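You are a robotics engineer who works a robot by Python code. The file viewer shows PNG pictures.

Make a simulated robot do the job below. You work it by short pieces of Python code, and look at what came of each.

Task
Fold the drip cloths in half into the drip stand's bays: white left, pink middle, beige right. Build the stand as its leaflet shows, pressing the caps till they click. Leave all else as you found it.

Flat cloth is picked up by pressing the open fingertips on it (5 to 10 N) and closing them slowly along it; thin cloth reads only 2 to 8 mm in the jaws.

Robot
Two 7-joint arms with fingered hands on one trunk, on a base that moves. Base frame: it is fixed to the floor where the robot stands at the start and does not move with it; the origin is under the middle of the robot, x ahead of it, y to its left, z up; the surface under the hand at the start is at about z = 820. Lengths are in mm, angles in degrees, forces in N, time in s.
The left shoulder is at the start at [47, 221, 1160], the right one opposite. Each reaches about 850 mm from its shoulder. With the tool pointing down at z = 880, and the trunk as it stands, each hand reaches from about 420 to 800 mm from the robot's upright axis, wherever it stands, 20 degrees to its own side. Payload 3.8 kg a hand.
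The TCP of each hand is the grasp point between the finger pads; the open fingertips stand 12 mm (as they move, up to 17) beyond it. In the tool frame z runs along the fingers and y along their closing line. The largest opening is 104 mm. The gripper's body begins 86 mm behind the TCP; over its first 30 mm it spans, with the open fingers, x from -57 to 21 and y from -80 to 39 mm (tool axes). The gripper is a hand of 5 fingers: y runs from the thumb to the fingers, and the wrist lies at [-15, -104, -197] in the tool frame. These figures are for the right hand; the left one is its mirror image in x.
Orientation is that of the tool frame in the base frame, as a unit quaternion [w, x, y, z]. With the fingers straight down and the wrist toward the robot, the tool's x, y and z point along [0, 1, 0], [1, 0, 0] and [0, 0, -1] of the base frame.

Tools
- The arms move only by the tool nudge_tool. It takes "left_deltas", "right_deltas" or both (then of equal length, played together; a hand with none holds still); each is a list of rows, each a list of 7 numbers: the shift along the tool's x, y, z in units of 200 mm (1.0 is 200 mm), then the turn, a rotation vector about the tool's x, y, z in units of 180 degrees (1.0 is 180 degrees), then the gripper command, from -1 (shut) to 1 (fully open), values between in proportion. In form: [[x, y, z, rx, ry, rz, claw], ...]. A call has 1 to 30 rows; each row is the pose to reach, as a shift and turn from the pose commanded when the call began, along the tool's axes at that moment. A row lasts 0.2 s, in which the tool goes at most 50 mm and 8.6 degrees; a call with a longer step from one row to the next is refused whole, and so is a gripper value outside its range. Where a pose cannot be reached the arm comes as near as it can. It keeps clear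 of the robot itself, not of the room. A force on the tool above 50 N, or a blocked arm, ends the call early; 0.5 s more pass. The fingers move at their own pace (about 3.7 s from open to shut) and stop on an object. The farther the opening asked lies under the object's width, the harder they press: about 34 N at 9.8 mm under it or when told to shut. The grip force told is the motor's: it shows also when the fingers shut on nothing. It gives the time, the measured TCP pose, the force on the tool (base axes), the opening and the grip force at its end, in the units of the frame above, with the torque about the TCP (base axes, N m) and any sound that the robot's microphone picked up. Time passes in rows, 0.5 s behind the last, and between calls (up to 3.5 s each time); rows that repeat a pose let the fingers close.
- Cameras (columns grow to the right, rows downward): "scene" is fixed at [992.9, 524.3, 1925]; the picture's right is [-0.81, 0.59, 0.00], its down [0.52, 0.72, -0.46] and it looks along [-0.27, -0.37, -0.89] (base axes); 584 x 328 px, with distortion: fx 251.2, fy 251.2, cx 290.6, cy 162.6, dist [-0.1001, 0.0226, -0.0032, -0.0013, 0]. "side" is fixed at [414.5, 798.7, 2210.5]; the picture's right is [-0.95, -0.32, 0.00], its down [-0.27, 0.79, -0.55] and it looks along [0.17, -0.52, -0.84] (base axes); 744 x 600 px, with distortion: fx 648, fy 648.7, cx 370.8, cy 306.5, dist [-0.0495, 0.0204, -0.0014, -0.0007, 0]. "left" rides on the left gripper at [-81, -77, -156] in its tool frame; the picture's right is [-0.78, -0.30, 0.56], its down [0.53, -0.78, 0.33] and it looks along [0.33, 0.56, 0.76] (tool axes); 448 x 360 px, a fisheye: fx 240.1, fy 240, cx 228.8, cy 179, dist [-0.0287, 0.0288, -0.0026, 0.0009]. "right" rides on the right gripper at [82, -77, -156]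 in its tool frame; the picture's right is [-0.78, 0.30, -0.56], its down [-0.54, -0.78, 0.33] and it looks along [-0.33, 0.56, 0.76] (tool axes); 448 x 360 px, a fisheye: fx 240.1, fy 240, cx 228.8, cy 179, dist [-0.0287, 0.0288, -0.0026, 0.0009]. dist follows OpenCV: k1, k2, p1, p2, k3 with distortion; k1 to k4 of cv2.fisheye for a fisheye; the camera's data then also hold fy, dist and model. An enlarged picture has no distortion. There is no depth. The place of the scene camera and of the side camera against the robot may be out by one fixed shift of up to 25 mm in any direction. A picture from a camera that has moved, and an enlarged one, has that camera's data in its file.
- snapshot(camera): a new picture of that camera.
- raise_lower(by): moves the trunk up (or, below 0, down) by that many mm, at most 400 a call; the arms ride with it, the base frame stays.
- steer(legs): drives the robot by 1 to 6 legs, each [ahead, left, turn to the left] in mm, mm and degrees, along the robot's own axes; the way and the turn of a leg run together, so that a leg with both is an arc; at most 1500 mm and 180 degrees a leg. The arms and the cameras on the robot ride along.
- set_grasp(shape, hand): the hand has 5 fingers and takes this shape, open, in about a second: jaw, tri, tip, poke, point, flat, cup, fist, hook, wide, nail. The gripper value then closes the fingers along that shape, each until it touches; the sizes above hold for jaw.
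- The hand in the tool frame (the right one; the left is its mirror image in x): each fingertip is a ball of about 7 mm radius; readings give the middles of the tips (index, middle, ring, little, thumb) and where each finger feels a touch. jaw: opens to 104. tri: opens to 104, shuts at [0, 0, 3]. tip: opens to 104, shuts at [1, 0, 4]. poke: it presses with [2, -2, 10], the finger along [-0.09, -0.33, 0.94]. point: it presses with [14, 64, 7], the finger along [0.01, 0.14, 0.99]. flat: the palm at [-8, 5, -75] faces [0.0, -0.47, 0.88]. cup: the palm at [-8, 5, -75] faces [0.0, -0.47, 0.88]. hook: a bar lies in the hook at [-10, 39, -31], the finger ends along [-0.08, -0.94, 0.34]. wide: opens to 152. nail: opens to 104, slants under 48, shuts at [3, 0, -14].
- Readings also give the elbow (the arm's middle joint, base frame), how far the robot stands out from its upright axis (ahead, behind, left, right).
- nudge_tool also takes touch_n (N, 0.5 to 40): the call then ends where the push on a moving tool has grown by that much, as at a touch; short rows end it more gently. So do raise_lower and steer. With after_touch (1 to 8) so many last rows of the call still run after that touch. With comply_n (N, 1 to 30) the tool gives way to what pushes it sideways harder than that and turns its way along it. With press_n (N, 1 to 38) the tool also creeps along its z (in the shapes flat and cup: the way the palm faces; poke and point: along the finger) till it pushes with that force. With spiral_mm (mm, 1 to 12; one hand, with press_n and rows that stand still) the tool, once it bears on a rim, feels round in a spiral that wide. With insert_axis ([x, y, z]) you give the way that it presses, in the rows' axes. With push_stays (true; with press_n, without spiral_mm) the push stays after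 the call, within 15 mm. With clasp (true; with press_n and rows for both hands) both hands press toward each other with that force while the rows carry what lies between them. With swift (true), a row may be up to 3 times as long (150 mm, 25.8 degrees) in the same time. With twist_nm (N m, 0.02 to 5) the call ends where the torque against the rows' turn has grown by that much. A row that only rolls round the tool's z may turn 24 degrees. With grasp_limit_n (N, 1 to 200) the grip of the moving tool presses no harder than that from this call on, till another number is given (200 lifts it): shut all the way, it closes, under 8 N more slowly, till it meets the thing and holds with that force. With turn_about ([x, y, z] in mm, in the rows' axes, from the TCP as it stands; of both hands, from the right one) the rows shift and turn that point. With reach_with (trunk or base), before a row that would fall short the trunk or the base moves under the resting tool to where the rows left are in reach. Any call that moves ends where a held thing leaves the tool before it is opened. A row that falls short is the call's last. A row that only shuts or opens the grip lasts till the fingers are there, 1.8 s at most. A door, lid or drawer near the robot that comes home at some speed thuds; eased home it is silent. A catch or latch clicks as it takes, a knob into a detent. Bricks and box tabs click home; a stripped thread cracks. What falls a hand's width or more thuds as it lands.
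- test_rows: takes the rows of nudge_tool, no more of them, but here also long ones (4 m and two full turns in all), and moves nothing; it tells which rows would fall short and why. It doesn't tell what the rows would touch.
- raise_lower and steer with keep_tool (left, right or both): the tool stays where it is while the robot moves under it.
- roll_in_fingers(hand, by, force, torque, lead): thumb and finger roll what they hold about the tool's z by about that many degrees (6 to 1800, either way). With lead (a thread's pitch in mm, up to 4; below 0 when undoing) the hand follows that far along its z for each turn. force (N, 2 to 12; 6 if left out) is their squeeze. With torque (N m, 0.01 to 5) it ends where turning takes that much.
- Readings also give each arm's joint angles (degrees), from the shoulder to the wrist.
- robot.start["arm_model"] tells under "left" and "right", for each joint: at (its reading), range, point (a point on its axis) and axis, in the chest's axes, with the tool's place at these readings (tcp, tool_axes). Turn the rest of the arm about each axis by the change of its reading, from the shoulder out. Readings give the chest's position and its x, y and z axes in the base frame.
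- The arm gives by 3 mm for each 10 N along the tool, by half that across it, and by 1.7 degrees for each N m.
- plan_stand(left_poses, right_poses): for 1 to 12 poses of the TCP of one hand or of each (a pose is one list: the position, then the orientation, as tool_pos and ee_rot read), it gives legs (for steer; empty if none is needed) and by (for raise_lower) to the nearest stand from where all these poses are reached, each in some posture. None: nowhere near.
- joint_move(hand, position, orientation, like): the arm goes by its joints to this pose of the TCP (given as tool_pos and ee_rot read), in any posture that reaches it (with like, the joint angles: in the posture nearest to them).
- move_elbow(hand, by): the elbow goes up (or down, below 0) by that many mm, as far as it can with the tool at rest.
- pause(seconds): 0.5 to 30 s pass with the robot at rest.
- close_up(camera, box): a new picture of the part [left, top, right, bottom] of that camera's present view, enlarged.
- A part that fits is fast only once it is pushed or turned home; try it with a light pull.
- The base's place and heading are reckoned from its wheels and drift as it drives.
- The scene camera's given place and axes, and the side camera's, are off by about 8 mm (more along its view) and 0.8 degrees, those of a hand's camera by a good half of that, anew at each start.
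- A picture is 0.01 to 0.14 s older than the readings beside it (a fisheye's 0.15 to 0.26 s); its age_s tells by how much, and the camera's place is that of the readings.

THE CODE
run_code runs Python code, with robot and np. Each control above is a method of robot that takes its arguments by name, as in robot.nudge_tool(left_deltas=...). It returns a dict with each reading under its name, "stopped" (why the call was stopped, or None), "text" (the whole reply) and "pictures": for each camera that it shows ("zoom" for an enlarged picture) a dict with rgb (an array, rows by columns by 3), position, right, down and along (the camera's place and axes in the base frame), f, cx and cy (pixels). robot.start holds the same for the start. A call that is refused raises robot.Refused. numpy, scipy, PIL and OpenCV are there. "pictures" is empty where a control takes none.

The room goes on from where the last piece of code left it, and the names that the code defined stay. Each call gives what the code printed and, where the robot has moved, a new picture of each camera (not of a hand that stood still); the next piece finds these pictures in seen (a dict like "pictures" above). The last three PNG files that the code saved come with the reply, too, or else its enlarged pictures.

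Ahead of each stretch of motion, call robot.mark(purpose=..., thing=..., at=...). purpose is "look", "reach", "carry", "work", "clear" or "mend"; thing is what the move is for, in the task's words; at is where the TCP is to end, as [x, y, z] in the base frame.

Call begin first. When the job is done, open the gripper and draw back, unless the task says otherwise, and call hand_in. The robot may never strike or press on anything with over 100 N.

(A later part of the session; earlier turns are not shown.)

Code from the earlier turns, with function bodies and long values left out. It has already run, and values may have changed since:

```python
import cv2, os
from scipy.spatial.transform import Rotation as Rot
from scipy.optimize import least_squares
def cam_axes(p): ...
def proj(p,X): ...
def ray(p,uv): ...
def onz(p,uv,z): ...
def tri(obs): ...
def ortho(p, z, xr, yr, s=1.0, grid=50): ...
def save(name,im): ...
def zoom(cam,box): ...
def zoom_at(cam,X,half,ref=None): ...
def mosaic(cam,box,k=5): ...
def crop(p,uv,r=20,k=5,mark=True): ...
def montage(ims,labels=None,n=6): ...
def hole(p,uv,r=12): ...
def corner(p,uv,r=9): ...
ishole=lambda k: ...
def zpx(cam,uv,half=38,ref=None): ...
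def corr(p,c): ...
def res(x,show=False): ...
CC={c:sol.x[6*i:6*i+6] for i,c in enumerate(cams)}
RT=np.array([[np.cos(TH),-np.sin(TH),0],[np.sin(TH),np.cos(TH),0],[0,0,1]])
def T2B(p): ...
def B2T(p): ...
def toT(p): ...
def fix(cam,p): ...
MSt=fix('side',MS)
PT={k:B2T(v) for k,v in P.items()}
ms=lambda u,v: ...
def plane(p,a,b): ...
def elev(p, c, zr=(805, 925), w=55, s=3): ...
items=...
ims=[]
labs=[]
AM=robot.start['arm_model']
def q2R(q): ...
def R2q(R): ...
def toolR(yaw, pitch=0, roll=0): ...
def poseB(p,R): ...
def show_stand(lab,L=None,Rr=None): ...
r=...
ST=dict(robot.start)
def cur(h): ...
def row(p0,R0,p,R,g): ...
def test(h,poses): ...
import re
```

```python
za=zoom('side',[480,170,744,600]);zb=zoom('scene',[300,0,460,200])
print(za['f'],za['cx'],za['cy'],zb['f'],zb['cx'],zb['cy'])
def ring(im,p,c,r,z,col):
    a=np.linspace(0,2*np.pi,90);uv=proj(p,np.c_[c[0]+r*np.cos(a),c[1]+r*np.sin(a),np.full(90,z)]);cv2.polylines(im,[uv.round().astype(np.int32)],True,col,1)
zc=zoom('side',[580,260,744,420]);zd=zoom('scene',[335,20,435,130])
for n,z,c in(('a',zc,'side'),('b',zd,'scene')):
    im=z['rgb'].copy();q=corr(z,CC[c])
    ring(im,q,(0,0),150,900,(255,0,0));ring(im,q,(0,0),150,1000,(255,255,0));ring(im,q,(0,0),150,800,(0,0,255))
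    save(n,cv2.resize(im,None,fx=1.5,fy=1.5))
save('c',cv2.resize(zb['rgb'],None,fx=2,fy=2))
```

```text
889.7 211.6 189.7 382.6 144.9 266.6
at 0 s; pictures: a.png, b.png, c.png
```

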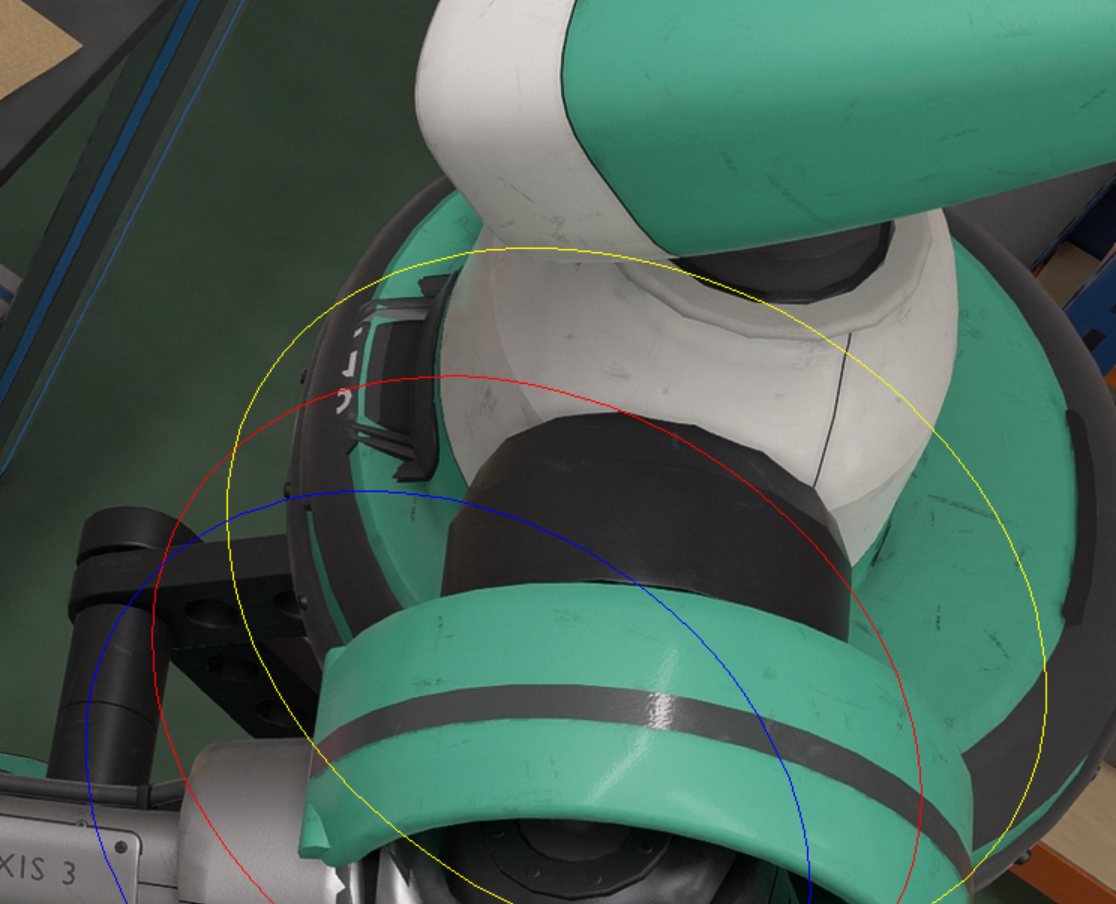

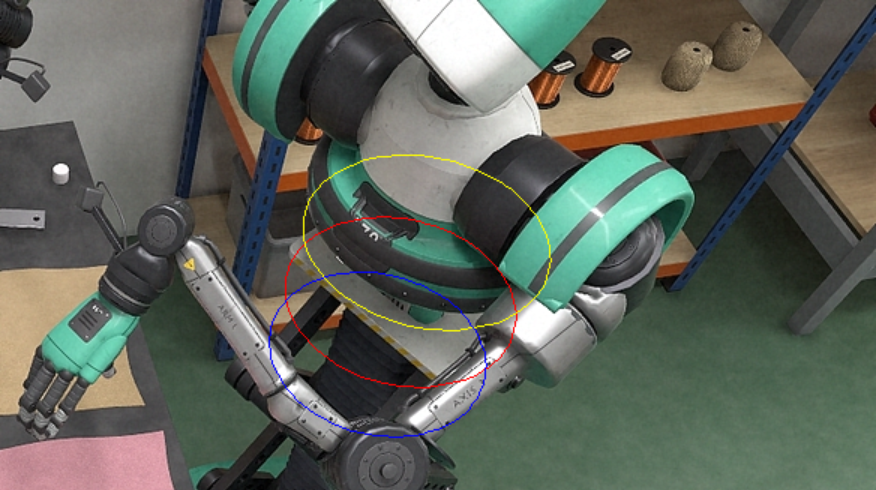

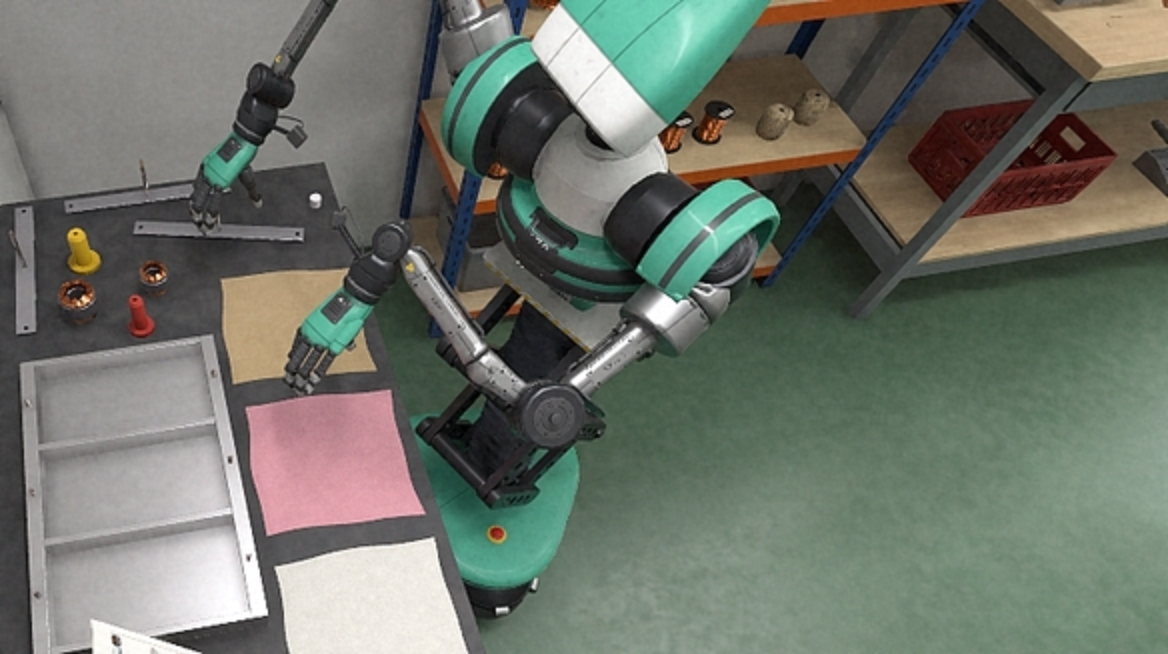

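```python
def fk_chest(h,q):
    m=AM[h];R=np.eye(3);t=np.zeros(3);pts=[];axs=[]
    for i in range(7):
        a=np.array(m['axis'][i],float);a/=np.linalg.norm(a);p=np.array(m['point'][i],float)
        pts.append(R@p+t);axs.append(R@a)
        Ri=Rot.from_rotvec(a*np.radians(q[i]-m['at'][i])).as_matrix()
        t=t+R@(p-Ri@p);R=R@Ri
    return R@np.array(m['tcp'])+t,R@np.array(m['tool_axes']).T,np.array(pts),np.array(axs)
def chest_now():
    return B2T(ST['chest position']),RT.T@np.array(ST['chest axes']).T
def fk(h,q,ch=None):
    c,C=ch if ch is not None else chest_now();p,R,pts,axs=fk_chest(h,q);return C@p+c,C@R,pts@C.T+c,axs@C.T
for h in('left','right'):
    p,R,pts,axs=fk(h,ST[h+'_joint angles']);print(p-cur(h)[0],np.degrees(Rot.from_matrix(R.T@cur(h)[1]).as_rotvec()),T2B(pts[3]),ST[h+'_elbow'])
def ik(h,p,R,q0,ch=None,pref=None,wp=0.0,iters=60):
    rg=np.array(AM[h]['range'],float);q=np.clip(np.array(q0,float),rg[:,0]+1,rg[:,1]-1)
    for it in range(iters):
        pp,RR,pts,axs=fk(h,q,ch);e=np.r_[(np.asarray(p)-pp)/300,Rot.from_matrix(R@RR.T).as_rotvec()]
        J=np.r_[np.cross(axs,pp-pts).T/300,axs.T];W=np.ones(7)
        for _ in range(3):
            Jw=J*W;Ji=Jw.T@np.linalg.inv(Jw@Jw.T+1e-3*np.eye(6));dq=Ji@e
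            if pref is not None and it<iters-8: dq+=wp*(np.eye(7)-Ji@Jw)@(W*np.radians(pref-q))
            dq=np.degrees(dq*W);bad=((q+dq<rg[:,0]+1)|(q+dq>rg[:,1]-1))&(W>0)
            if not bad.any(): break
            W[bad]=0
        m=np.abs(dq).max()
        if m>15: dq*=15/m
        q=np.clip(q+dq,rg[:,0]+1,rg[:,1]-1)
        if m<0.02: break
    pp,RR,pts,axs=fk(h,q,ch)
    return q,np.linalg.norm(pp-p),np.degrees(np.linalg.norm(Rot.from_matrix(R@RR.T).as_rotvec())),pts
def chest_at(u,v,hd,x=7.3,z=1164.5,tilt=7.3):
    Rz=Rot.from_euler('z',hd,degrees=True).as_matrix();return np.array([u,v,0])+Rz@np.array([x,0,z]),Rz@Rot.from_euler('y',tilt,degrees=True).as_matrix()
rng=np.random.default_rng(0)
def postures(h,p,R,ch,n=25):
    rg=np.array(AM[h]['range'],float);out=[]
    for i in range(n):
        q,e,a,pts=ik(h,p,R,rng.uniform(rg[:,0],rg[:,1])*0.7+0.3*rg.mean(1),ch)
        if e<1.5 and a<0.5: out.append((pts[3][2],q,pts[3],np.minimum(q-rg[:,0],rg[:,1]-q).min()))
    out.sort(key=lambda a:a[0]);return out
ch=chest_at(100,480,10,70,1064,18)
for lab,h,p,R in(('Lnear','left',(388,525,830),toolR(-90)),('Rfar','right',(552,525,830),toolR(90))):
    print(lab)
    for z,q,e,m in postures(h,p,R,ch): print('  ',q.round(),e.round(),round(m))
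```

```text
[ 0.2 -0.   0.7] [-0.   0.1  0. ] [ 301.9  212.5 1014.8] [302.2, 212.1, 1015.1]
[-0.1  0.3  0.5] [ 0.   0.1 -0.1] [  94.6 -400.5 1386.9] [94.1, -400.9, 1387.1]
Lnear
Rfar
   [  40.    5.  -17.  122. -132.  113.  147.] [380. 287. 792.] 2
   [-53. 130.  66. 122. -75.  39. 164.] [ 479.  113. 1107.] 8
   [-53. 130.  66. 122. -75.  39. 164.] [ 479.  113. 1107.] 8
at 0 s; pictures: none, as the robot has not moved
```

```python
Z0={}
for h in('left','right'):
    p,R,pts,axs=fk_chest(h,np.zeros(7));Z0[h]=(p,R,pts,axs);print(h,p,'\n',R.round(2).tolist(),'\n',pts.round(0).tolist(),'\n',axs.round(2).tolist(),R.T@(pts[5]-p))
```

```text
left [   4.5  206.1 -840.3] 
 [[0.0, 0.8, -0.6], [1.0, -0.0, -0.0], [-0.0, -0.6, -0.8]] 
 [[40.0, 152.0, 0.0], [40.0, 221.0, 0.0], [40.0, 221.0, -87.0], [69.0, 221.0, -292.0], [40.0, 221.0, -397.0], [40.0, 221.0, -620.0], [40.0, 221.0, -675.0]] 
 [[0.0, -1.0, 0.0], [1.0, 0.0, 0.0], [-0.0, 0.0, 1.0], [0.0, -1.0, 0.0], [-0.0, 0.0, 1.0], [0.0, -1.0, 0.0], [-0.0, 0.0, 1.0]] [  15.1 -104.5 -197.3]
right [   4.5 -206.1 -840. ] 
 [[0.0, 0.8, -0.6], [1.0, -0.0, 0.0], [-0.0, -0.6, -0.8]] 
 [[40.0, -152.0, 0.0], [40.0, -221.0, 0.0], [40.0, -221.0, -87.0], [69.0, -221.0, -292.0], [40.0, -221.0, -397.0], [40.0, -221.0, -620.0], [40.0, -221.0, -675.0]] 
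 [[0.0, -1.0, 0.0], [-1.0, 0.0, -0.0], [0.0, -0.0, -1.0], [-0.0, -1.0, 0.0], [0.0, -0.0, -1.0], [-0.0, -1.0, 0.0], [0.0, -0.0, -1.0]] [ -15.  -104.4 -197.3]
at 0 s; pictures: none, as the robot has not moved
```

```python
def allik(h,p,R,ch,n=72,lim=0):
    s=1 if h=='left' else -1;p0,R0,pts0,_=Z0[h];c,C=ch
    pc=C.T@(np.asarray(p,float)-c);Rc=C.T@R;W=pc+Rc@(R0.T@(pts0[5]-p0));S=pts0[1];a=pts0[3]-S;b=pts0[5]-pts0[3];a[1]=0;b[1]=0
    D=np.linalg.norm(W-S);la,lb=np.linalg.norm(a),np.linalg.norm(b);cs=(D*D-la*la-lb*lb)/(2*la*lb)
    if abs(cs)>1: return np.zeros((0,7)),np.zeros((0,3)),np.zeros(0),D
    q4=np.degrees(np.arccos(cs)+np.arccos(a@b/la/lb));R4=Rot.from_euler('y',-q4,degrees=True);w0=a+R4.apply(b)
    n_=(W-S)/D;ax=np.cross(w0/D,n_);Ra=Rot.from_rotvec(ax/np.linalg.norm(ax)*np.arccos(np.clip(w0@n_/D,-1,1)))
    Rs=Rot.from_rotvec(np.outer(np.linspace(0,2*np.pi,n,endpoint=False),n_))*Ra
    e=Rs.as_euler('YXZ',degrees=True);Rw=(Rs*R4).inv()*Rot.from_matrix(Rc@R0.T);w=Rw.as_euler('ZYZ',degrees=True);E=(Rs.apply(a)+S)@C.T+c
    Q=[];wrap=lambda x:(x+180)%360-180
    for e_ in(e,np.c_[e[:,0]+180,180-e[:,1],e[:,2]+180]):
        for w_ in(w,np.c_[w[:,0]+180,-w[:,1],w[:,2]+180]):
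            Q.append(wrap(np.c_[-e_[:,0],s*e_[:,1],s*e_[:,2],np.full(n,q4),s*w_[:,0],-w_[:,1],s*w_[:,2]]))
    Q=np.vstack(Q);E=np.tile(E,(4,1));rg=np.array(AM[h]['range'],float);m=np.minimum(Q-rg[:,0],rg[:,1]-Q).min(1);k=m>lim
    return Q[k],E[k],m[k],D
def rep(lab,h,p,R,ch,zmin=930):
    Q,E,m,D=allik(h,p,R,ch);k=E[:,2]>zmin
    if not k.any(): print(lab,'none D=%.0f'%D, len(Q));return
    Q,E,m=Q[k],E[k],m[k];i=m.argmax();print(lab,'D=%.0f'%D,'n',len(Q),'best',Q[i].round(),E[i].round(),round(m[i]),'ez',E[:,2].min().round(),E[:,2].max().round())
Q,E,m,D=allik('right',*cur('right'),chest_now());print(Q[np.abs(Q-ST['right_joint angles']).sum(1).argmin()])
for st in((50,480,0),(100,520,0),(100,600,0),(50,550,15),(100,550,-15)):
    ch=chest_at(*st,70,1064,18);print(st)
    for roll in(0,25):
        rep(' Lnear r%d'%roll,'left',(388,525,830),toolR(-90,0,roll),ch);rep(' Rfar  r%d'%roll,'right',(552,525,830),toolR(90,0,-roll),ch)
```

```text
[  0.2 146.5 -42.7 120.   53.5  12.8  76.1]
(50, 480, 0)
 Lnear r0 D=257 n 42 best [ 67.  57. -56. 143.  84. -69. -13.] [304. 934. 948.] 1 ez 948.0 1242.0
 Rfar  r0 D=441 n 33 best [ 114.   32. -101.  101.  111.  -48.  -29.] [ 420.  129. 1074.] 43 ez 943.0 1228.0
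 Lnear r25 none D=180 0
 Rfar  r25 D=364 n 32 best [ 134.   30. -122.  120.   70.  -25.    6.] [ 402.  133. 1155.] 24 ez 944.0 1260.0
(100, 520, 0)
 Lnear r0 none D=226 0
 Rfar  r0 D=380 n 41 best [ 130.   39. -118.  116.  119.  -37.  -31.] [ 438.  136. 1132.] 28 ez 944.0 1234.0
 Lnear r25 none D=161 0
 Rfar  r25 D=302 n 36 best [ 147.   34. -134.  133.   55.  -20.   24.] [ 418.  153. 1196.] 11 ez 951.0 1261.0
(100, 600, 0)
 Lnear r0 D=275 n 35 best [ 84.  31. -78. 139.  67. -69.  15.] [453. 945. 949.] 5 ez 949.0 1293.0
 Rfar  r0 D=362 n 43 best [ 132.   54. -121.  120.  122.  -43.  -43.] [ 390.  158. 1116.] 24 ez 944.0 1226.0
 Lnear r25 none D=224 0
 Rfar  r25 D=280 n 37 best [ 146.   58. -137.  138.   76.  -25.  -14.] [ 358.  143. 1141.] 6 ez 932.0 1239.0
(50, 550, 15)
 Lnear r0 D=347 n 35 best [ 83.  22. -75. 123.  79. -70.  -9.] [326. 938. 941.] 21 ez 941.0 1292.0
 Rfar  r0 D=361 n 38 best [ 123.   70. -111.  120.  111.  -49.  -34.] [ 400.  141. 1075.] 24 ez 946.0 1242.0
 Lnear r25 D=277 n 31 best [ 86.  25. -83. 139.  49. -67.  -1.] [321. 952. 951.] 5 ez 951.0 1290.0
 Rfar  r25 D=279 n 34 best [ 144.   75. -135.  138.   71.  -35.  -14.] [ 370.  121. 1092.] 6 ez 950.0 1266.0
(100, 550, -15)
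 Lnear r0 none D=179 0
 Rfar  r0 D=435 n 37 best [ 118.   23. -105.  102.  120.  -46.  -39.] [ 391.  151. 1095.] 42 ez 945.0 1248.0
 Lnear r25 none D=126 0
 Rfar  r25 D=355 n 35 best [ 135.   24. -121.  122.   79.  -20.   -7.] [ 367.  151. 1165.] 22 ez 931.0 1282.0
at 0 s; pictures: none, as the robot has not moved
```

```python
def score(h,p,R,ch,zmin=990):
    Q,E,m,D=allik(h,p,R,ch,n=24);k=(E[:,2]>zmin)&(Q[:,1]<85) if len(Q) else []
    if not np.any(k): return -abs(D-430)/10
    return min(m[k].max(),(618-D)/2)
def best_stands(jobs,us,vs,hs,tr=(70,1064,18),top=5):
    out=[]
    for u in us:
        for v in vs:
            for hd in hs:
                ch=chest_at(u,v,hd,*tr);s=[]
                for j in jobs:
                    s.append(score(*j,ch))
                    if s[-1]<-5: break
                out.append((min(s),u,v,hd,np.round(s)))
    out.sort(key=lambda a:-a[0])
    for o in out[:top]: print('  ',round(o[0]),o[1:])
def clothjobs(cv,bv,roll=0,pick=True,lay=True,dirn=1):
    j=[]
    if lay: j+=[('right',(884,bv-65*dirn,950),toolR(90,0,-roll)),('right',(884,bv+35*dirn,835),toolR(90,0,-roll)),('left',(724,bv+35*dirn,835),toolR(-90,0,roll))]
    if pick: j+=[('left',(390,cv,830),toolR(-90,0,roll)),('right',(550,cv,830),toolR(90,0,-roll))]
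    return j
for lab,cv,bv in(('white',525,393),('pink',215,213),('beige',-95,33)):
    print(lab,'one stand');best_stands(clothjobs(cv,bv),(110,150),range(cv-200,cv+300,50),(0,10,20,30),top=3)
print('lay');best_stands(clothjobs(525,393,pick=False),(150,),range(300,650,50),(0,10,20,30))
print('pick');best_stands(clothjobs(525,393,lay=False),(0,40,80),range(400,650,50),(0,10,20))
```

```text
white one stand
   5 (150, 325, 30, array([32., 28.,  5.,  6., 14.]))
   1 (150, 375, 30, array([32., 33.,  1.,  5.,  6.]))
   -1 (110, 425, 20, array([-1.,  1., -1.,  5., 16.]))
pink one stand
   5 (150, 65, 30, array([26., 16.,  5.,  5.,  6.]))
   2 (150, 265, 10, array([ 3.,  4., 34.,  2.,  5.]))
   2 (150, 15, 30, array([20.,  6.,  2.,  6., 14.]))
beige one stand
   5 (150, 105, 20, array([17., 22., 11.,  6.,  5.]))
   2 (150, 105, 10, array([ 2.,  5., 31., 15.,  8.]))
   2 (150, 55, 10, array([ 3.,  2., 39., 19.,  6.]))
lay
   19 (150, 400, 20, array([19., 19., 22.]))
   14 (150, 350, 20, array([18., 14., 25.]))
   14 (150, 450, 20, array([18., 22., 14.]))
   7 (150, 300, 20, array([15.,  7., 27.]))
   6 (150, 300, 30, array([31., 25.,  6.]))
pick
   32 (0, 500, 20, array([32., 33.]))
   32 (0, 600, 10, array([32., 38.]))
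   31 (0, 550, 20, array([36., 31.]))
   29 (0, 450, 20, array([29., 36.]))
   28 (0, 400, 20, array([28., 41.]))
at 0 s; pictures: none, as the robot has not moved
```

```python
from scipy.interpolate import PchipInterpolator
from scipy.spatial.transform import Slerp
GR={'left':1.0,'right':1.0}
def gw(w): return float(np.clip(w/52-1,-1,1))
def upd(r,quiet=False,hands=('left','right')):
    for k,v in r.items():
        if k not in('pictures','text'): ST[k]=v
    if not quiet:
        x,y,hd=ST['robot x, y, heading'];print('t',ST['time'],'stopped',r.get('stopped'),'base',B2T([x,y,0])[:2],round(hd+25.03,1))
        for h in hands:
            p,R=cur(h);print(' ',h,p,'yaw %.1f'%np.degrees(np.arctan2(R[1,1],R[0,1])),'z',R[:,2].round(3).tolist(),'F',B2T(ST[h+'_ft_force']),'w',ST[h+'_grip_width'],'gf',ST[h+'_gripper_force'],'q',np.round(ST[h+'_joint angles']).astype(int).tolist(),'el',B2T(ST[h+'_elbow']).round())
        for l in r['text'].split('\n'):
            if re.search('sound|click|thud|touch|short|slid|left the',l): print('  >>',l[:400])
    return r
def dense(h,wps,N=400):
    # wps: list of (p,R,g); None keeps the former
    p0,R0=cur(h);Ps=[p0];Rs=[R0];G=[GR[h]]
    for p,R,g in wps: Ps.append(Ps[-1] if p is None else np.array(p,float));Rs.append(Rs[-1] if R is None else R);G.append(G[-1] if g is None else g)
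    return np.array(Ps),Rot.from_matrix(np.array(Rs)),np.array(G)
def plan(W,v=40,w=7.5,hold=0,nmin=1):
    D={h:dense(h,x) for h,x in W.items()};seg=None
    for h,(Ps,Rs,G) in D.items():
        s=np.maximum(np.linalg.norm(np.diff(Ps,axis=0),axis=1)/v,np.degrees((Rs[:-1].inv()*Rs[1:]).magnitude())/w);seg=s if seg is None else np.maximum(seg,s)
    t=np.r_[0,np.cumsum(np.maximum(seg,0.05))];tt=np.linspace(0,t[-1],600);F={};sp=np.zeros(599)
    for h,(Ps,Rs,G) in D.items():
        pf=PchipInterpolator(t,Ps) if len(t)>2 else (lambda x,Ps=Ps:Ps[0]+np.outer(x/t[-1],Ps[1]-Ps[0]));sl=Slerp(t,Rs);F[h]=(pf,sl,G)
        r=sl(tt);sp=np.maximum(sp,np.maximum(np.linalg.norm(np.diff(pf(tt),axis=0),axis=1)/v,np.degrees((r[:-1].inv()*r[1:]).magnitude())/w))
    S=np.r_[0,np.cumsum(sp+1e-9)];n=max(int(np.ceil(S[-1]+1.0)),nmin)
    wt=np.ones(n)
    if n>=3: wt[0]=wt[-1]=0.5
    tk=np.clip(np.interp(np.cumsum(wt)/wt.sum()*S[-1],S,tt),0,t[-1]);out={}
    for h,(pf,sl,G) in F.items():
        L=[(p,R,float(g)) for p,R,g in zip(pf(tk),sl(tk).as_matrix(),np.interp(tk,t,G))];out[h]=L+[L[-1]]*hold
    return out
def torows(h,L):
    p0,R0=cur(h);return [row(p0,R0,p,R,g) for p,R,g in L]
def tst(PL):
    for i in [0]:
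        kw={h+'_deltas':torows(h,L if len(L)<=30 else [L[j] for j in np.linspace(0,len(L)-1,30).round().astype(int)]) for h,L in PL.items()}
        t=robot.test_rows(**kw)['text'];print('test',len(list(PL.values())[0]),'rows:',' | '.join(l for l in t.split('\n') if 'fingertips' not in l)[:700]);return 'fall short' not in t
def run(PL,quiet=False,**kw):
    n=len(list(PL.values())[0]);k=int(np.ceil(n/30));cuts=np.linspace(0,n,k+1).round().astype(int)
    for a,b in zip(cuts[:-1],cuts[1:]):
        r=robot.nudge_tool(**{h+'_deltas':torows(h,L[a:b]) for h,L in PL.items()},**kw);upd(r,quiet or (b<n and not r['stopped']),tuple(PL))
        for h,L in PL.items(): GR[h]=L[b-1][2]
        if r['stopped']: break
    return r
def mark(p,thing,at): robot.mark(purpose=p,thing=thing,at=[float(round(a)) for a in T2B(at)])
def base_now():
    x,y,hd=ST['robot x, y, heading'];return np.r_[B2T([x,y,0])[:2],hd+25.03]
def rel(p,R,frm,to):
    # pose that rides with the robot from stand frm to stand to
    Rz=Rot.from_euler('z',to[2]-frm[2],degrees=True).as_matrix();return Rz@(np.asarray(p,float)-[frm[0],frm[1],0])+[to[0],to[1],0],Rz@R
S1=(0,520,18)
pl,Rl=rel((388,525,1000),toolR(-90),S1,base_now());pr,Rr=rel((552,525,1000),toolR(90),S1,base_now());print(pl,pr)
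rep('L','left',pl,Rl,chest_now());rep('R','right',pr,Rr,chest_now())
Q,E,m,D=allik('right',pr,Rr,chest_now(),n=24)
for q,e,mm in zip(Q,E,m): print(q.round(),e.round(),round(mm))
PL=plan({'left':[(pl,Rl,gw(64))],'right':[(cur('right')[0]+[0,20,80],None,gw(64))]});tst(PL)
```

```text
[ 383.7   53.5 1000. ] [ 546.3   74.1 1000. ]
L D=443 n 60 best [ 98.  21. -85. 101. 111. -63. -32.] [ 173.  409. 1168.] 43 ez 964.0 1389.0
R D=466 n 63 best [ 99.  56. -86.  94. 113. -65. -38.] [ 401. -306. 1167.] 50 ez 976.0 1328.0
[ 138.   45. -140.   94.  150.  -47.  -57.] [ 382. -279. 1286.] 7
[ 125.   53. -120.   94.  132.  -53.  -47.] [ 393. -299. 1238.] 27
[106.  56. -95.  94. 117. -62. -40.] [ 400. -307. 1185.] 47
[ 86.  54. -69.  94. 105. -71. -36.] [ 402. -301. 1131.] 44
[ 70.  48. -47.  94.  94. -82. -34.] [ 400. -282. 1081.] 33
[ 60.  39. -30.  94.  83. -92. -34.] [ 393. -251. 1037.] 23
[  54.   29.  -18.   94.   72. -102.  -36.] [ 382. -211. 1003.] 13
[  52.   17.   -7.   94.   60. -112.  -41.] [ 368. -165.  981.] 3
[ 138.   45. -140.   94.  -30.   47.  123.] [ 382. -279. 1286.] 7
[ 125.   53. -120.   94.  -48.   53.  133.] [ 393. -299. 1238.] 27
[106.  56. -95.  94. -63.  62. 140.] [ 400. -307. 1185.] 32
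[ 86.  54. -69.  94. -75.  71. 144.] [ 402. -301. 1131.] 28
[ 70.  48. -47.  94. -86.  82. 146.] [ 400. -282. 1081.] 26
[ 60.  39. -30.  94. -97.  92. 146.] [ 393. -251. 1037.] 23
[  54.   29.  -18.   94. -108.  102.  144.] [ 382. -211. 1003.] 13
[  52.   17.   -7.   94. -120.  112.  139.] [ 368. -165.  981.] 3
[-42. 135.  40.  94. 150. -47. -57.] [ 382. -279. 1286.] 12
[-55. 127.  60.  94. 132. -53. -47.] [ 393. -299. 1238.] 11
[-34. 145.  25.  94. -10.  43. 109.] [ 367. -248. 1328.] 2
[-42. 135.  40.  94. -30.  47. 123.] [ 382. -279. 1286.] 12
[-55. 127.  60.  94. -48.  53. 133.] [ 393. -299. 1238.] 11
test 16 rows: every row is in reach
at 0 s; pictures: scene, side
```

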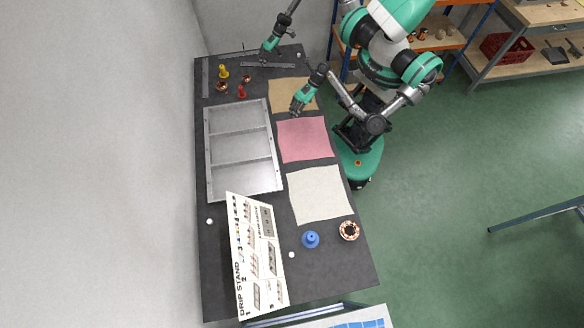

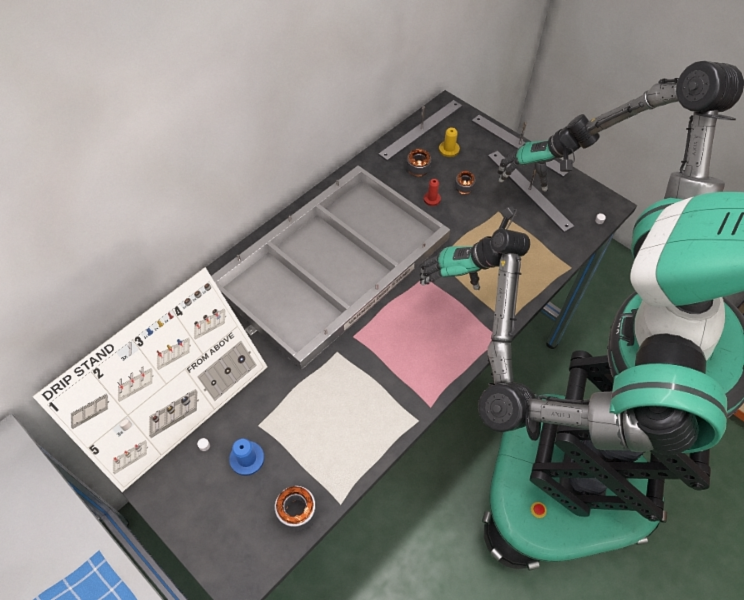

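```python
mark('reach','white drip cloth',(388,525,830))
r=run(PL)
r=upd(robot.joint_move(hand='right',position=poseB(pr,Rr)[:3],orientation=poseB(pr,Rr)[3:],like=[100,56,-86,94,113,-65,-38]))
print(r['text'])
```

```text
t 3.7 stopped None base [-0.6 -0.3] 25.2
  left [ 384.4   53.  1000.4] yaw -82.8 z [0.005, -0.003, -1.0] F [ 0.  -0.3  0. ] w 65.0 gf 0.0 q [70, 11, -55, 101, 84, -88, -28] el [ 177.  361. 1041.]
  right [ 555.4 -245.9 1017.4] yaw 24.9 z [-0.004, 0.001, -1.0] F [ 0.2 -0.  -0.3] w 61.9 gf 0.0 q [17, 147, -39, 121, -17, 18, 148] el [ 194. -345. 1395.]
t 7.6 stopped None base [-0.6 -0.3] 25.2
  left [ 383.9   53.7 1000.2] yaw -82.7 z [0.003, -0.003, -1.0] F [ 0.3 -0.1  0. ] w 65.2 gf 0.2 q [70, 11, -55, 101, 84, -88, -28] el [ 177.  361. 1041.]
  right [546.2  74.7 999.3] yaw 97.2 z [-0.004, -0.001, -1.0] F [-4.5 -0.5 -1.2] w 65.7 gf 0.0 q [95, 56, -81, 94, 111, -67, -37] el [ 402. -305. 1157.]
time: 7.6
left_tool_pos: [370.6, -113.8, 1000.2]
left_ee_rot: [0.002, 0.988, -0.154, 0.001]
left_ft_force: [0.2, -0.2, 0.0]
left_wrist_torque: [0.27, -0.02, 0.0]
left_grip_width: 65.2
left_gripper_force: 0.2
left_shape: jaw
left_fingertips: [[-6.5, 38.2, 3.5], [10.7, 39.5, 4.0], [27.3, 40.4, 0.6], [43.3, 42.3, -12.0], [0.8, -39.2, 3.1]]
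left_joint angles: [69.9, 10.9, -55.3, 100.8, 84.3, -88.3, -28.2]
left_elbow: [313.0, 252.8, 1041.0]
right_tool_pos: [526.5, -163.4, 999.3]
right_ee_rot: [-0.002, 0.155, 0.988, 0.0]
right_ft_force: [-4.3, 1.5, -1.2]
right_wrist_torque: [-0.11, -0.59, -0.33]
right_grip_width: 65.7
right_gripper_force: 0.0
right_shape: jaw
right_fingertips: [[6.3, 38.1, 3.1], [-11.1, 38.5, 4.1], [-27.1, 41.0, 0.1], [-41.5, 40.6, -12.7], [0.4, -40.3, 3.5]]
right_joint angles: [95.2, 55.7, -81.3, 94.1, 110.7, -66.7, -36.9]
right_elbow: [235.0, -446.0, 1157.0]
trunk travel left (down, up): [-237.0, 220.0]
robot x, y, heading: [-0.7, 0.0, 0.2]
stands out: [590.0, 320.0, 320.0, 520.0]
chest position: [7.2, -0.1, 1164.8]
chest axes: [[0.9919, 0.0, -0.1272], [0.0, 1.0, 0.0001], [0.1272, -0.0001, 0.9919]]
at 8 s; pictures: scene, right, left, side
```

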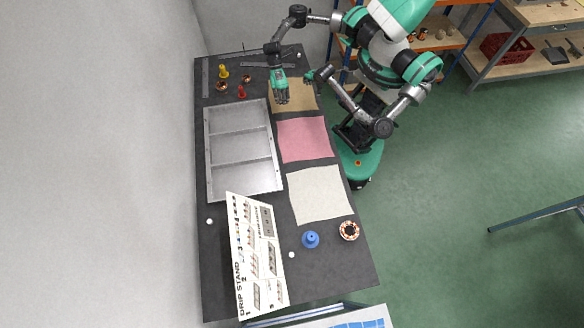

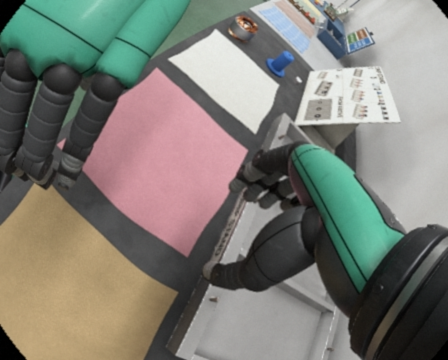

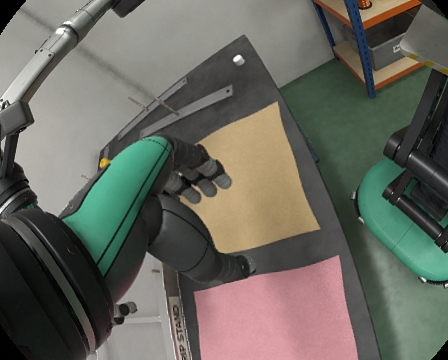

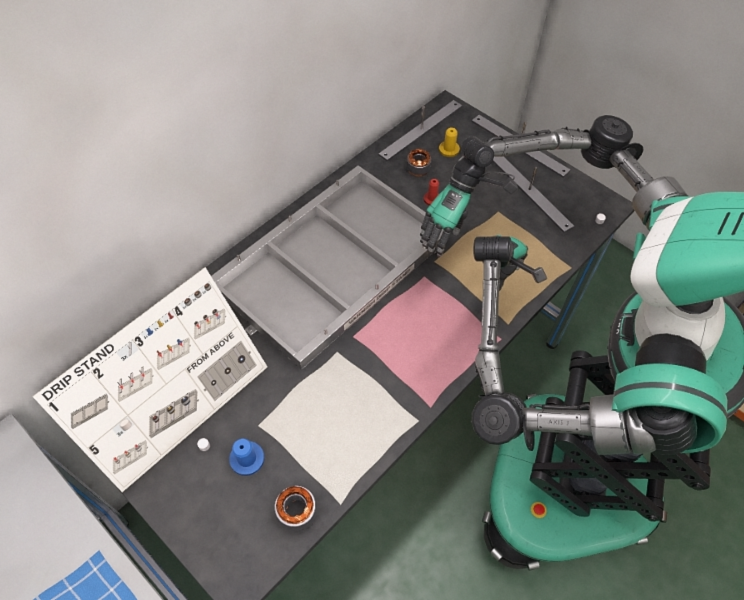

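```python
def camT(cam,p): # raw picture -> table axes, fixed cameras corrected
    return fix(cam,p) if cam in('side','scene') else toT(p)
def zat(cam,X,half=30,ref=None):
    p=ref if ref is not None else seen[cam];uv=proj(camT(cam,p),X)[0];H,W=p['rgb'].shape[:2]
    if not(2<uv[0]<W-2 and 2<uv[1]<H-2): return None
    hx=half;hy=half if cam in('left','right') else half*H/W
    l=np.clip(uv[0]-hx,0,W-2*hx); t=np.clip(uv[1]-hy,0,H-2*hy)
    return camT(cam,zoom(cam,[l,t,l+2*hx,t+2*hy]))
CAL=[]
def find_feats(h,keys,half=45,ref=None,shift=(0,0,0)):
    out={}
    for k in keys:
        X=PT[k]+np.array(shift);z=zat(h,X,half,ref)
        if z is None: continue
        uv=proj(z,X)[0]
        try:
            if ishole(k): uv2=hole(z,uv,28)
            else:
                g=cv2.GaussianBlur(z['rgb'].astype(np.float32).max(2),(0,0),2.5);e=cv2.cornerMinEigenVal(g,11,5)
                yy,xx=np.mgrid[:e.shape[0],:e.shape[1]];e=e*(np.hypot(xx-uv[0],yy-uv[1])<45);j=np.unravel_index(e.argmax(),e.shape)
                uv2=corner(z,corner(z,(j[1],j[0]),14),8)
            out[k]=(z,uv2)
        except Exception as ex: print(k,'fail')
    return out
FR_=find_feats('right',['wFL','wFR','wNR','wNL','pFL','pFR','pNL','bFL','hb','lBR','lTR'])
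FL_=find_feats('left',['bNR','bNL','bFL','pFR','pNR','C2','B2','C1','B1'])
save('a',montage([crop(z,v,44,2) for z,v in list(FR_.values())+list(FL_.values())],list(FR_)+list(FL_),8))
a=zoom('right',[280,60,410,190])['rgb'];b=zoom('left',[150,130,290,290])['rgb'];c=zoom('right',[0,40,140,200])['rgb']
save('b',montage([a,b,c],n=3))
a=zoom('side',[405,135,505,265])['rgb'];b=zoom('scene',[255,45,345,115])['rgb']
save('c',montage([a,b],n=2))
```

```text
at 8 s; pictures: a.png, b.png, c.png
```

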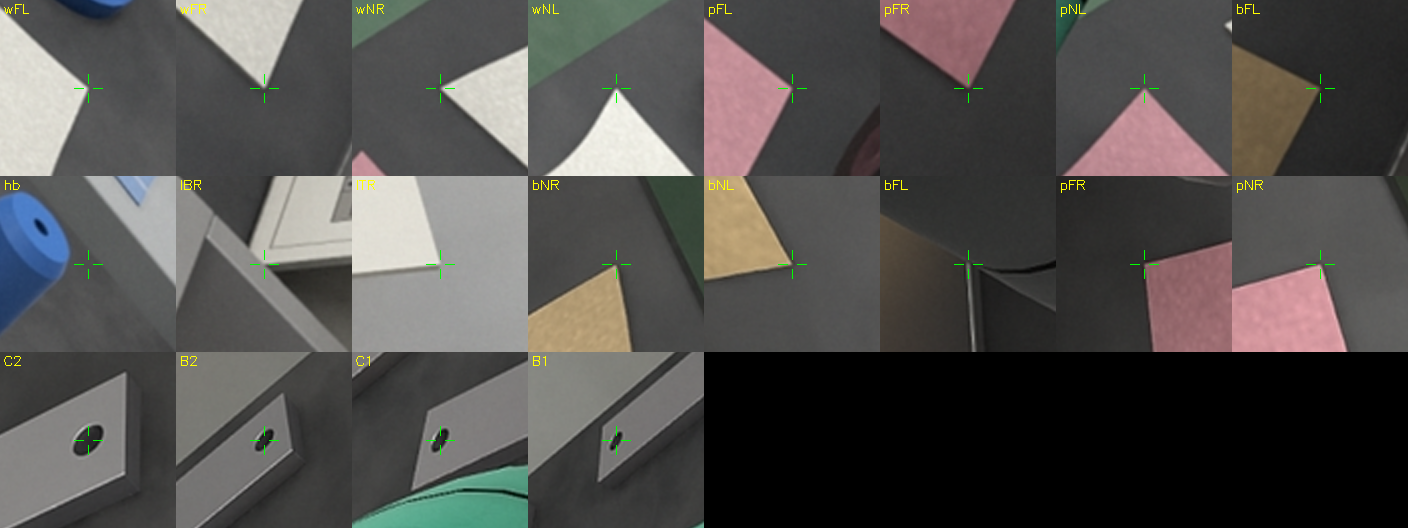

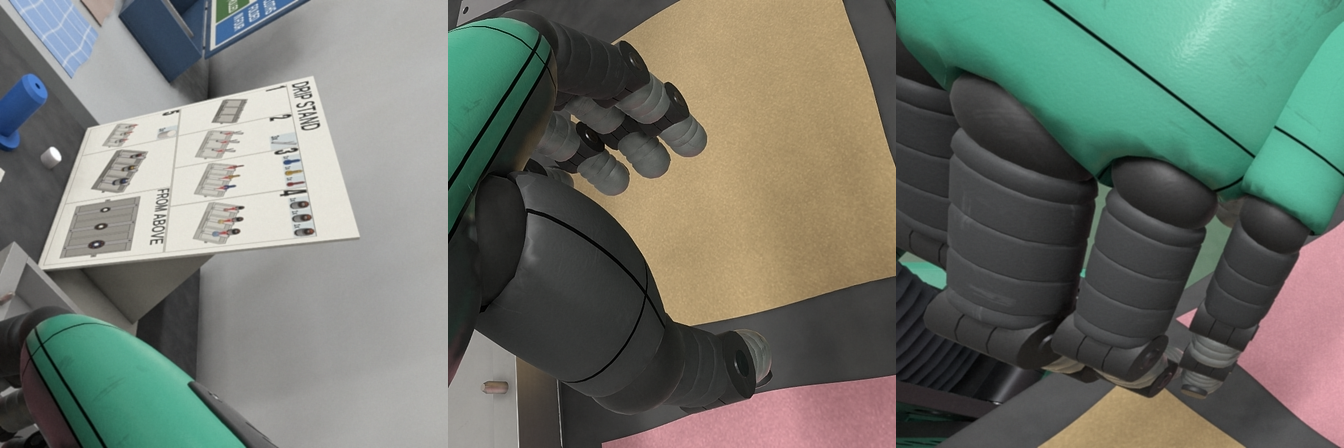

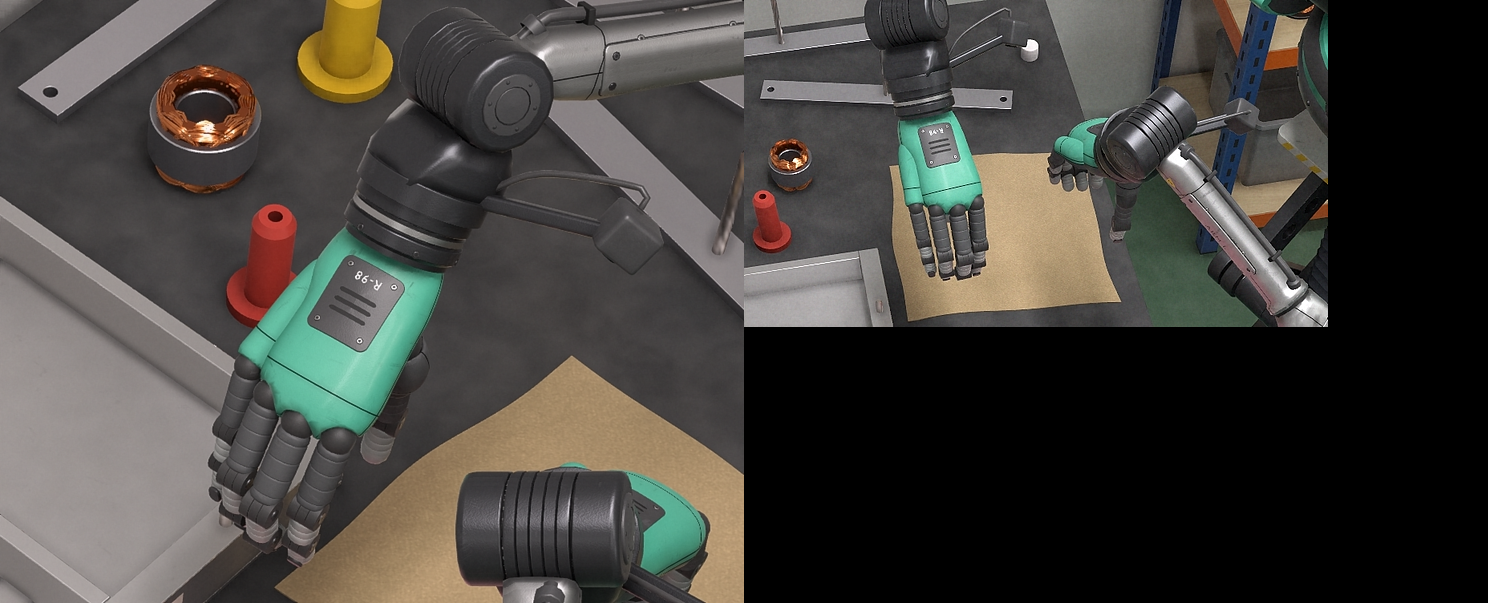

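```python
for k in('hb','lBR'): FR_.pop(k)
FL_.pop('bFL')
def pnp(F,sp=10,sr=1.0):
    def rs(x):
        r=[]
        for k,(z,uv) in F.items():
            q=corr(z,x);r+=list(np.cross(PT[k]-q['position'],ray(q,uv)[0])/0.4)
        return np.r_[r,x[:3]/sp,x[3:]/sr]
    s=least_squares(rs,np.zeros(6),loss='soft_l1');return s.x,np.linalg.norm(rs(s.x)[:-6].reshape(-1,3),axis=1)*0.4
def addcal(h,c,drift=0):
    p,R=cur(h);CAL.append(dict(h=h,p=p,R=R,c=c,q=list(ST[h+'_joint angles']),drift=drift));print(h,'world',c[:3],c[3:].round(2).tolist(),'tool',R.T@c[:3],(R.T@c[3:]).round(2).tolist())
for h in('left','right'):
    R=RT.T@q2R(robot.start[h+'_ee_rot']);c=np.r_[B2T(CC[h][:3]),B2T(CC[h][3:])];CAL.append(dict(h=h,p=B2T(robot.start[h+'_tool_pos']),R=R,c=c,drift=0));print('start',h,'world',c[:3],c[3:].round(2).tolist(),'tool',R.T@c[:3],(R.T@c[3:]).round(2).tolist())
for h,F in(('left',FL_),('right',FR_)):
    c,e=pnp(F);print(e);addcal(h,c)
def leg_to(s,frm=None):
    b=base_now() if frm is None else np.array(frm,float);d=np.array(s[:2])-b[:2];dth=s[2]-b[2];a=np.radians(b[2]+dth/2)
    k=1 if abs(dth)<1e-3 else np.radians(dth/2)/np.sin(np.radians(dth/2))
    return [float(k*(d[0]*np.cos(a)+d[1]*np.sin(a))),float(k*(-d[0]*np.sin(a)+d[1]*np.cos(a))),float(dth)]
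print(leg_to(S1))
r=upd(robot.steer(legs=[leg_to(S1)]))
r=upd(robot.raise_lower(by=-100));print(r['text'])
```

```text
start left world [ 0.5 -4.1  1.4] [-0.33, -0.38, -0.07] tool [-3.9 -1.3 -1.4] [-0.2, -0.46, 0.07]
start right world [-0.2  3.5  1.6] [0.26, -0.01, 0.22] tool [ 3.2  1.3 -1.6] [-0.12, 0.23, -0.22]
[0.2 0.1 0.1 0.1 0.2 0.7 0.2 0.4]
left world [2.9 2.8 2.2] [-0.14, 0.42, -0.05] tool [ 3.2 -2.4 -2.2] [-0.08, -0.43, 0.05]
[0.3 0.3 0.2 0.2 0.1 0.1 0.2 0.4 1.5]
right world [-0.3 -6.   2.3] [0.24, -0.2, -1.0] tool [ 1.1 -5.9 -2.3] [-0.22, -0.23, 1.0]
[192.3777046573793, 483.7962581361443, -7.23]
t 11.1 stopped None base [  4.2 528.9] 18.7
  left [ 391.9  541.2 1000. ] yaw -88.9 z [0.001, -0.006, -1.0] F [-0.3 -0.4 -0.6] w 65.2 gf 0.0 q [70, 11, -55, 101, 84, -88, -28] el [ 219.  869. 1041.]
  right [555.5 544.7 999.3] yaw 90.7 z [-0.003, -0.003, -1.0] F [-4.9  0.1 -1.4] w 65.7 gf 0.0 q [95, 56, -81, 94, 111, -67, -37] el [ 370.  183. 1157.]
t 12.8 stopped None base [  4.1 528.6] 18.6
  left [391.1 539.3 902.3] yaw -88.9 z [0.007, -0.004, -1.0] F [-0.2 -0.6 -0.7] w 65.2 gf 0.0 q [74, 8, -51, 108, 80, -93, -22] el [252. 867. 909.]
  right [554.7 543.2 901.3] yaw 90.7 z [0.0, -0.002, -1.0] F [-4.8 -0.  -1.3] w 65.7 gf 0.0 q [72, 51, -40, 104, 93, -84, -28] el [394. 199. 959.]
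time: 12.8
left_tool_pos: [582.5, 323.2, 902.3]
left_ee_rot: [0.003, 0.978, -0.207, 0.003]
left_ft_force: [-0.4, -0.5, -0.7]
left_wrist_torque: [0.26, -0.09, 0.01]
left_grip_width: 65.2
left_gripper_force: 0.0
left_shape: jaw
left_fingertips: [[-6.5, 38.2, 3.5], [10.7, 39.5, 4.0], [27.3, 40.4, 0.6], [43.3, 42.3, -12.0], [0.8, -39.2, 3.1]]
left_joint angles: [73.5, 8.3, -51.4, 108.4, 80.2, -93.4, -21.8]
left_elbow: [594.9, 679.0, 909.0]
right_tool_pos: [732.4, 257.5, 901.3]
right_ee_rot: [0.0, 0.211, 0.977, -0.001]
right_ft_force: [-4.4, 2.0, -1.3]
right_wrist_torque: [-0.15, -0.61, -0.34]
right_grip_width: 65.7
right_gripper_force: 0.0
right_shape: jaw
right_fingertips: [[6.3, 38.1, 3.1], [-11.1, 38.5, 4.1], [-27.1, 41.0, 0.1], [-41.5, 40.6, -12.7], [0.4, -40.3, 3.5]]
right_joint angles: [72.4, 51.3, -39.8, 104.0, 93.1, -84.3, -28.1]
right_elbow: [441.1, 14.1, 958.8]
trunk travel left (down, up): [-137.0, 319.0]
robot x, y, heading: [227.4, 477.2, -6.4]
stands out: [590.0, 370.0, 350.0, 520.0]
chest position: [272.8, 472.6, 1056.9]
chest axes: [[0.9594, -0.1051, -0.2619], [0.1089, 0.9941, 0.0], [0.2603, -0.0285, 0.9651]]
at 13 s; pictures: scene, right, left, side
```

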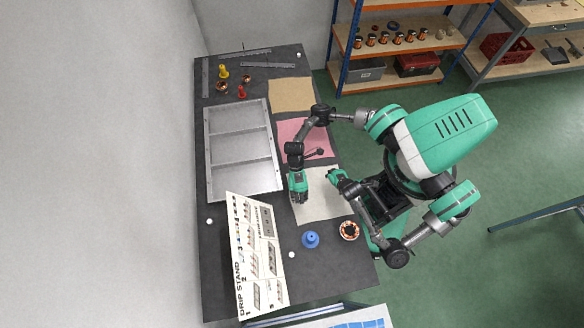

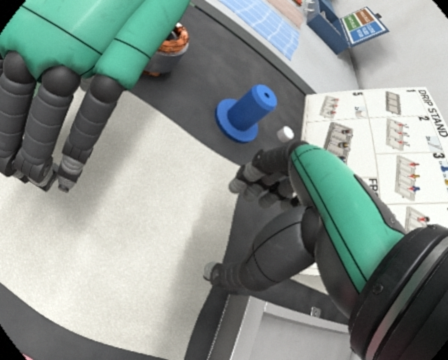

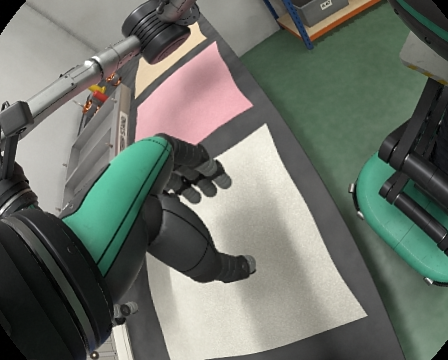

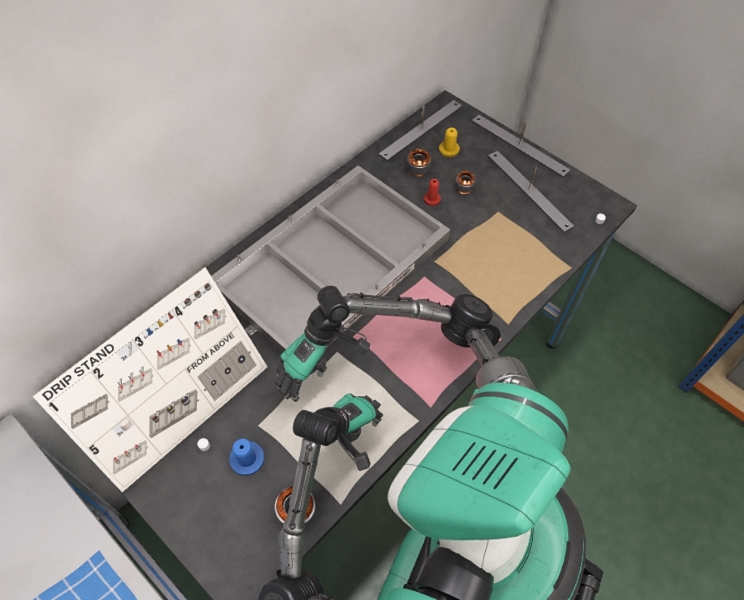

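```python
TR=(45.6,1056.9,15.2)
FR_=find_feats('right',['wFL','wFR','wNR','wNL','pFL','hb','lBR','lTR','lBL'])
FL_=find_feats('left',['wNR','wNL','wFL','wFR','pNL','pNR','pFR','pFL'])
save('a',montage([crop(z,v,44,2) for z,v in list(FR_.values())+list(FL_.values())],list(FR_)+list(FL_),8))
def tips(h):
    p,R=cur(h);return np.array(ST[h+'_fingertips'])@R.T+p
def drawballs(z,Xs,r=7,col=(0,255,0),k=1):
    im=cv2.resize(z['rgb'],None,fx=k,fy=k,interpolation=cv2.INTER_CUBIC) if k!=1 else z['rgb'].copy()
    for X in Xs:
        d=X-z['position'];d/=np.linalg.norm(d);a=np.cross(d,[0.3,0.5,1]);a/=np.linalg.norm(a);b=np.cross(d,a);t=np.linspace(0,2*np.pi,40)
        uv=(proj(z,X+r*(np.outer(np.cos(t),a)+np.outer(np.sin(t),b)))+.5)*k-.5;cv2.polylines(im,[(uv*16).round().astype(np.int32)],True,col,1,cv2.LINE_AA,4)
    return im
ims=[]
for h in('left','right'):
    T=tips(h)
    for X in(T[1],T[4]):
        z=zat(h,X,38);ims.append(drawballs(z,T))
save('b',montage(ims,n=2))
```

```text
at 13 s; pictures: a.png, b.png
```

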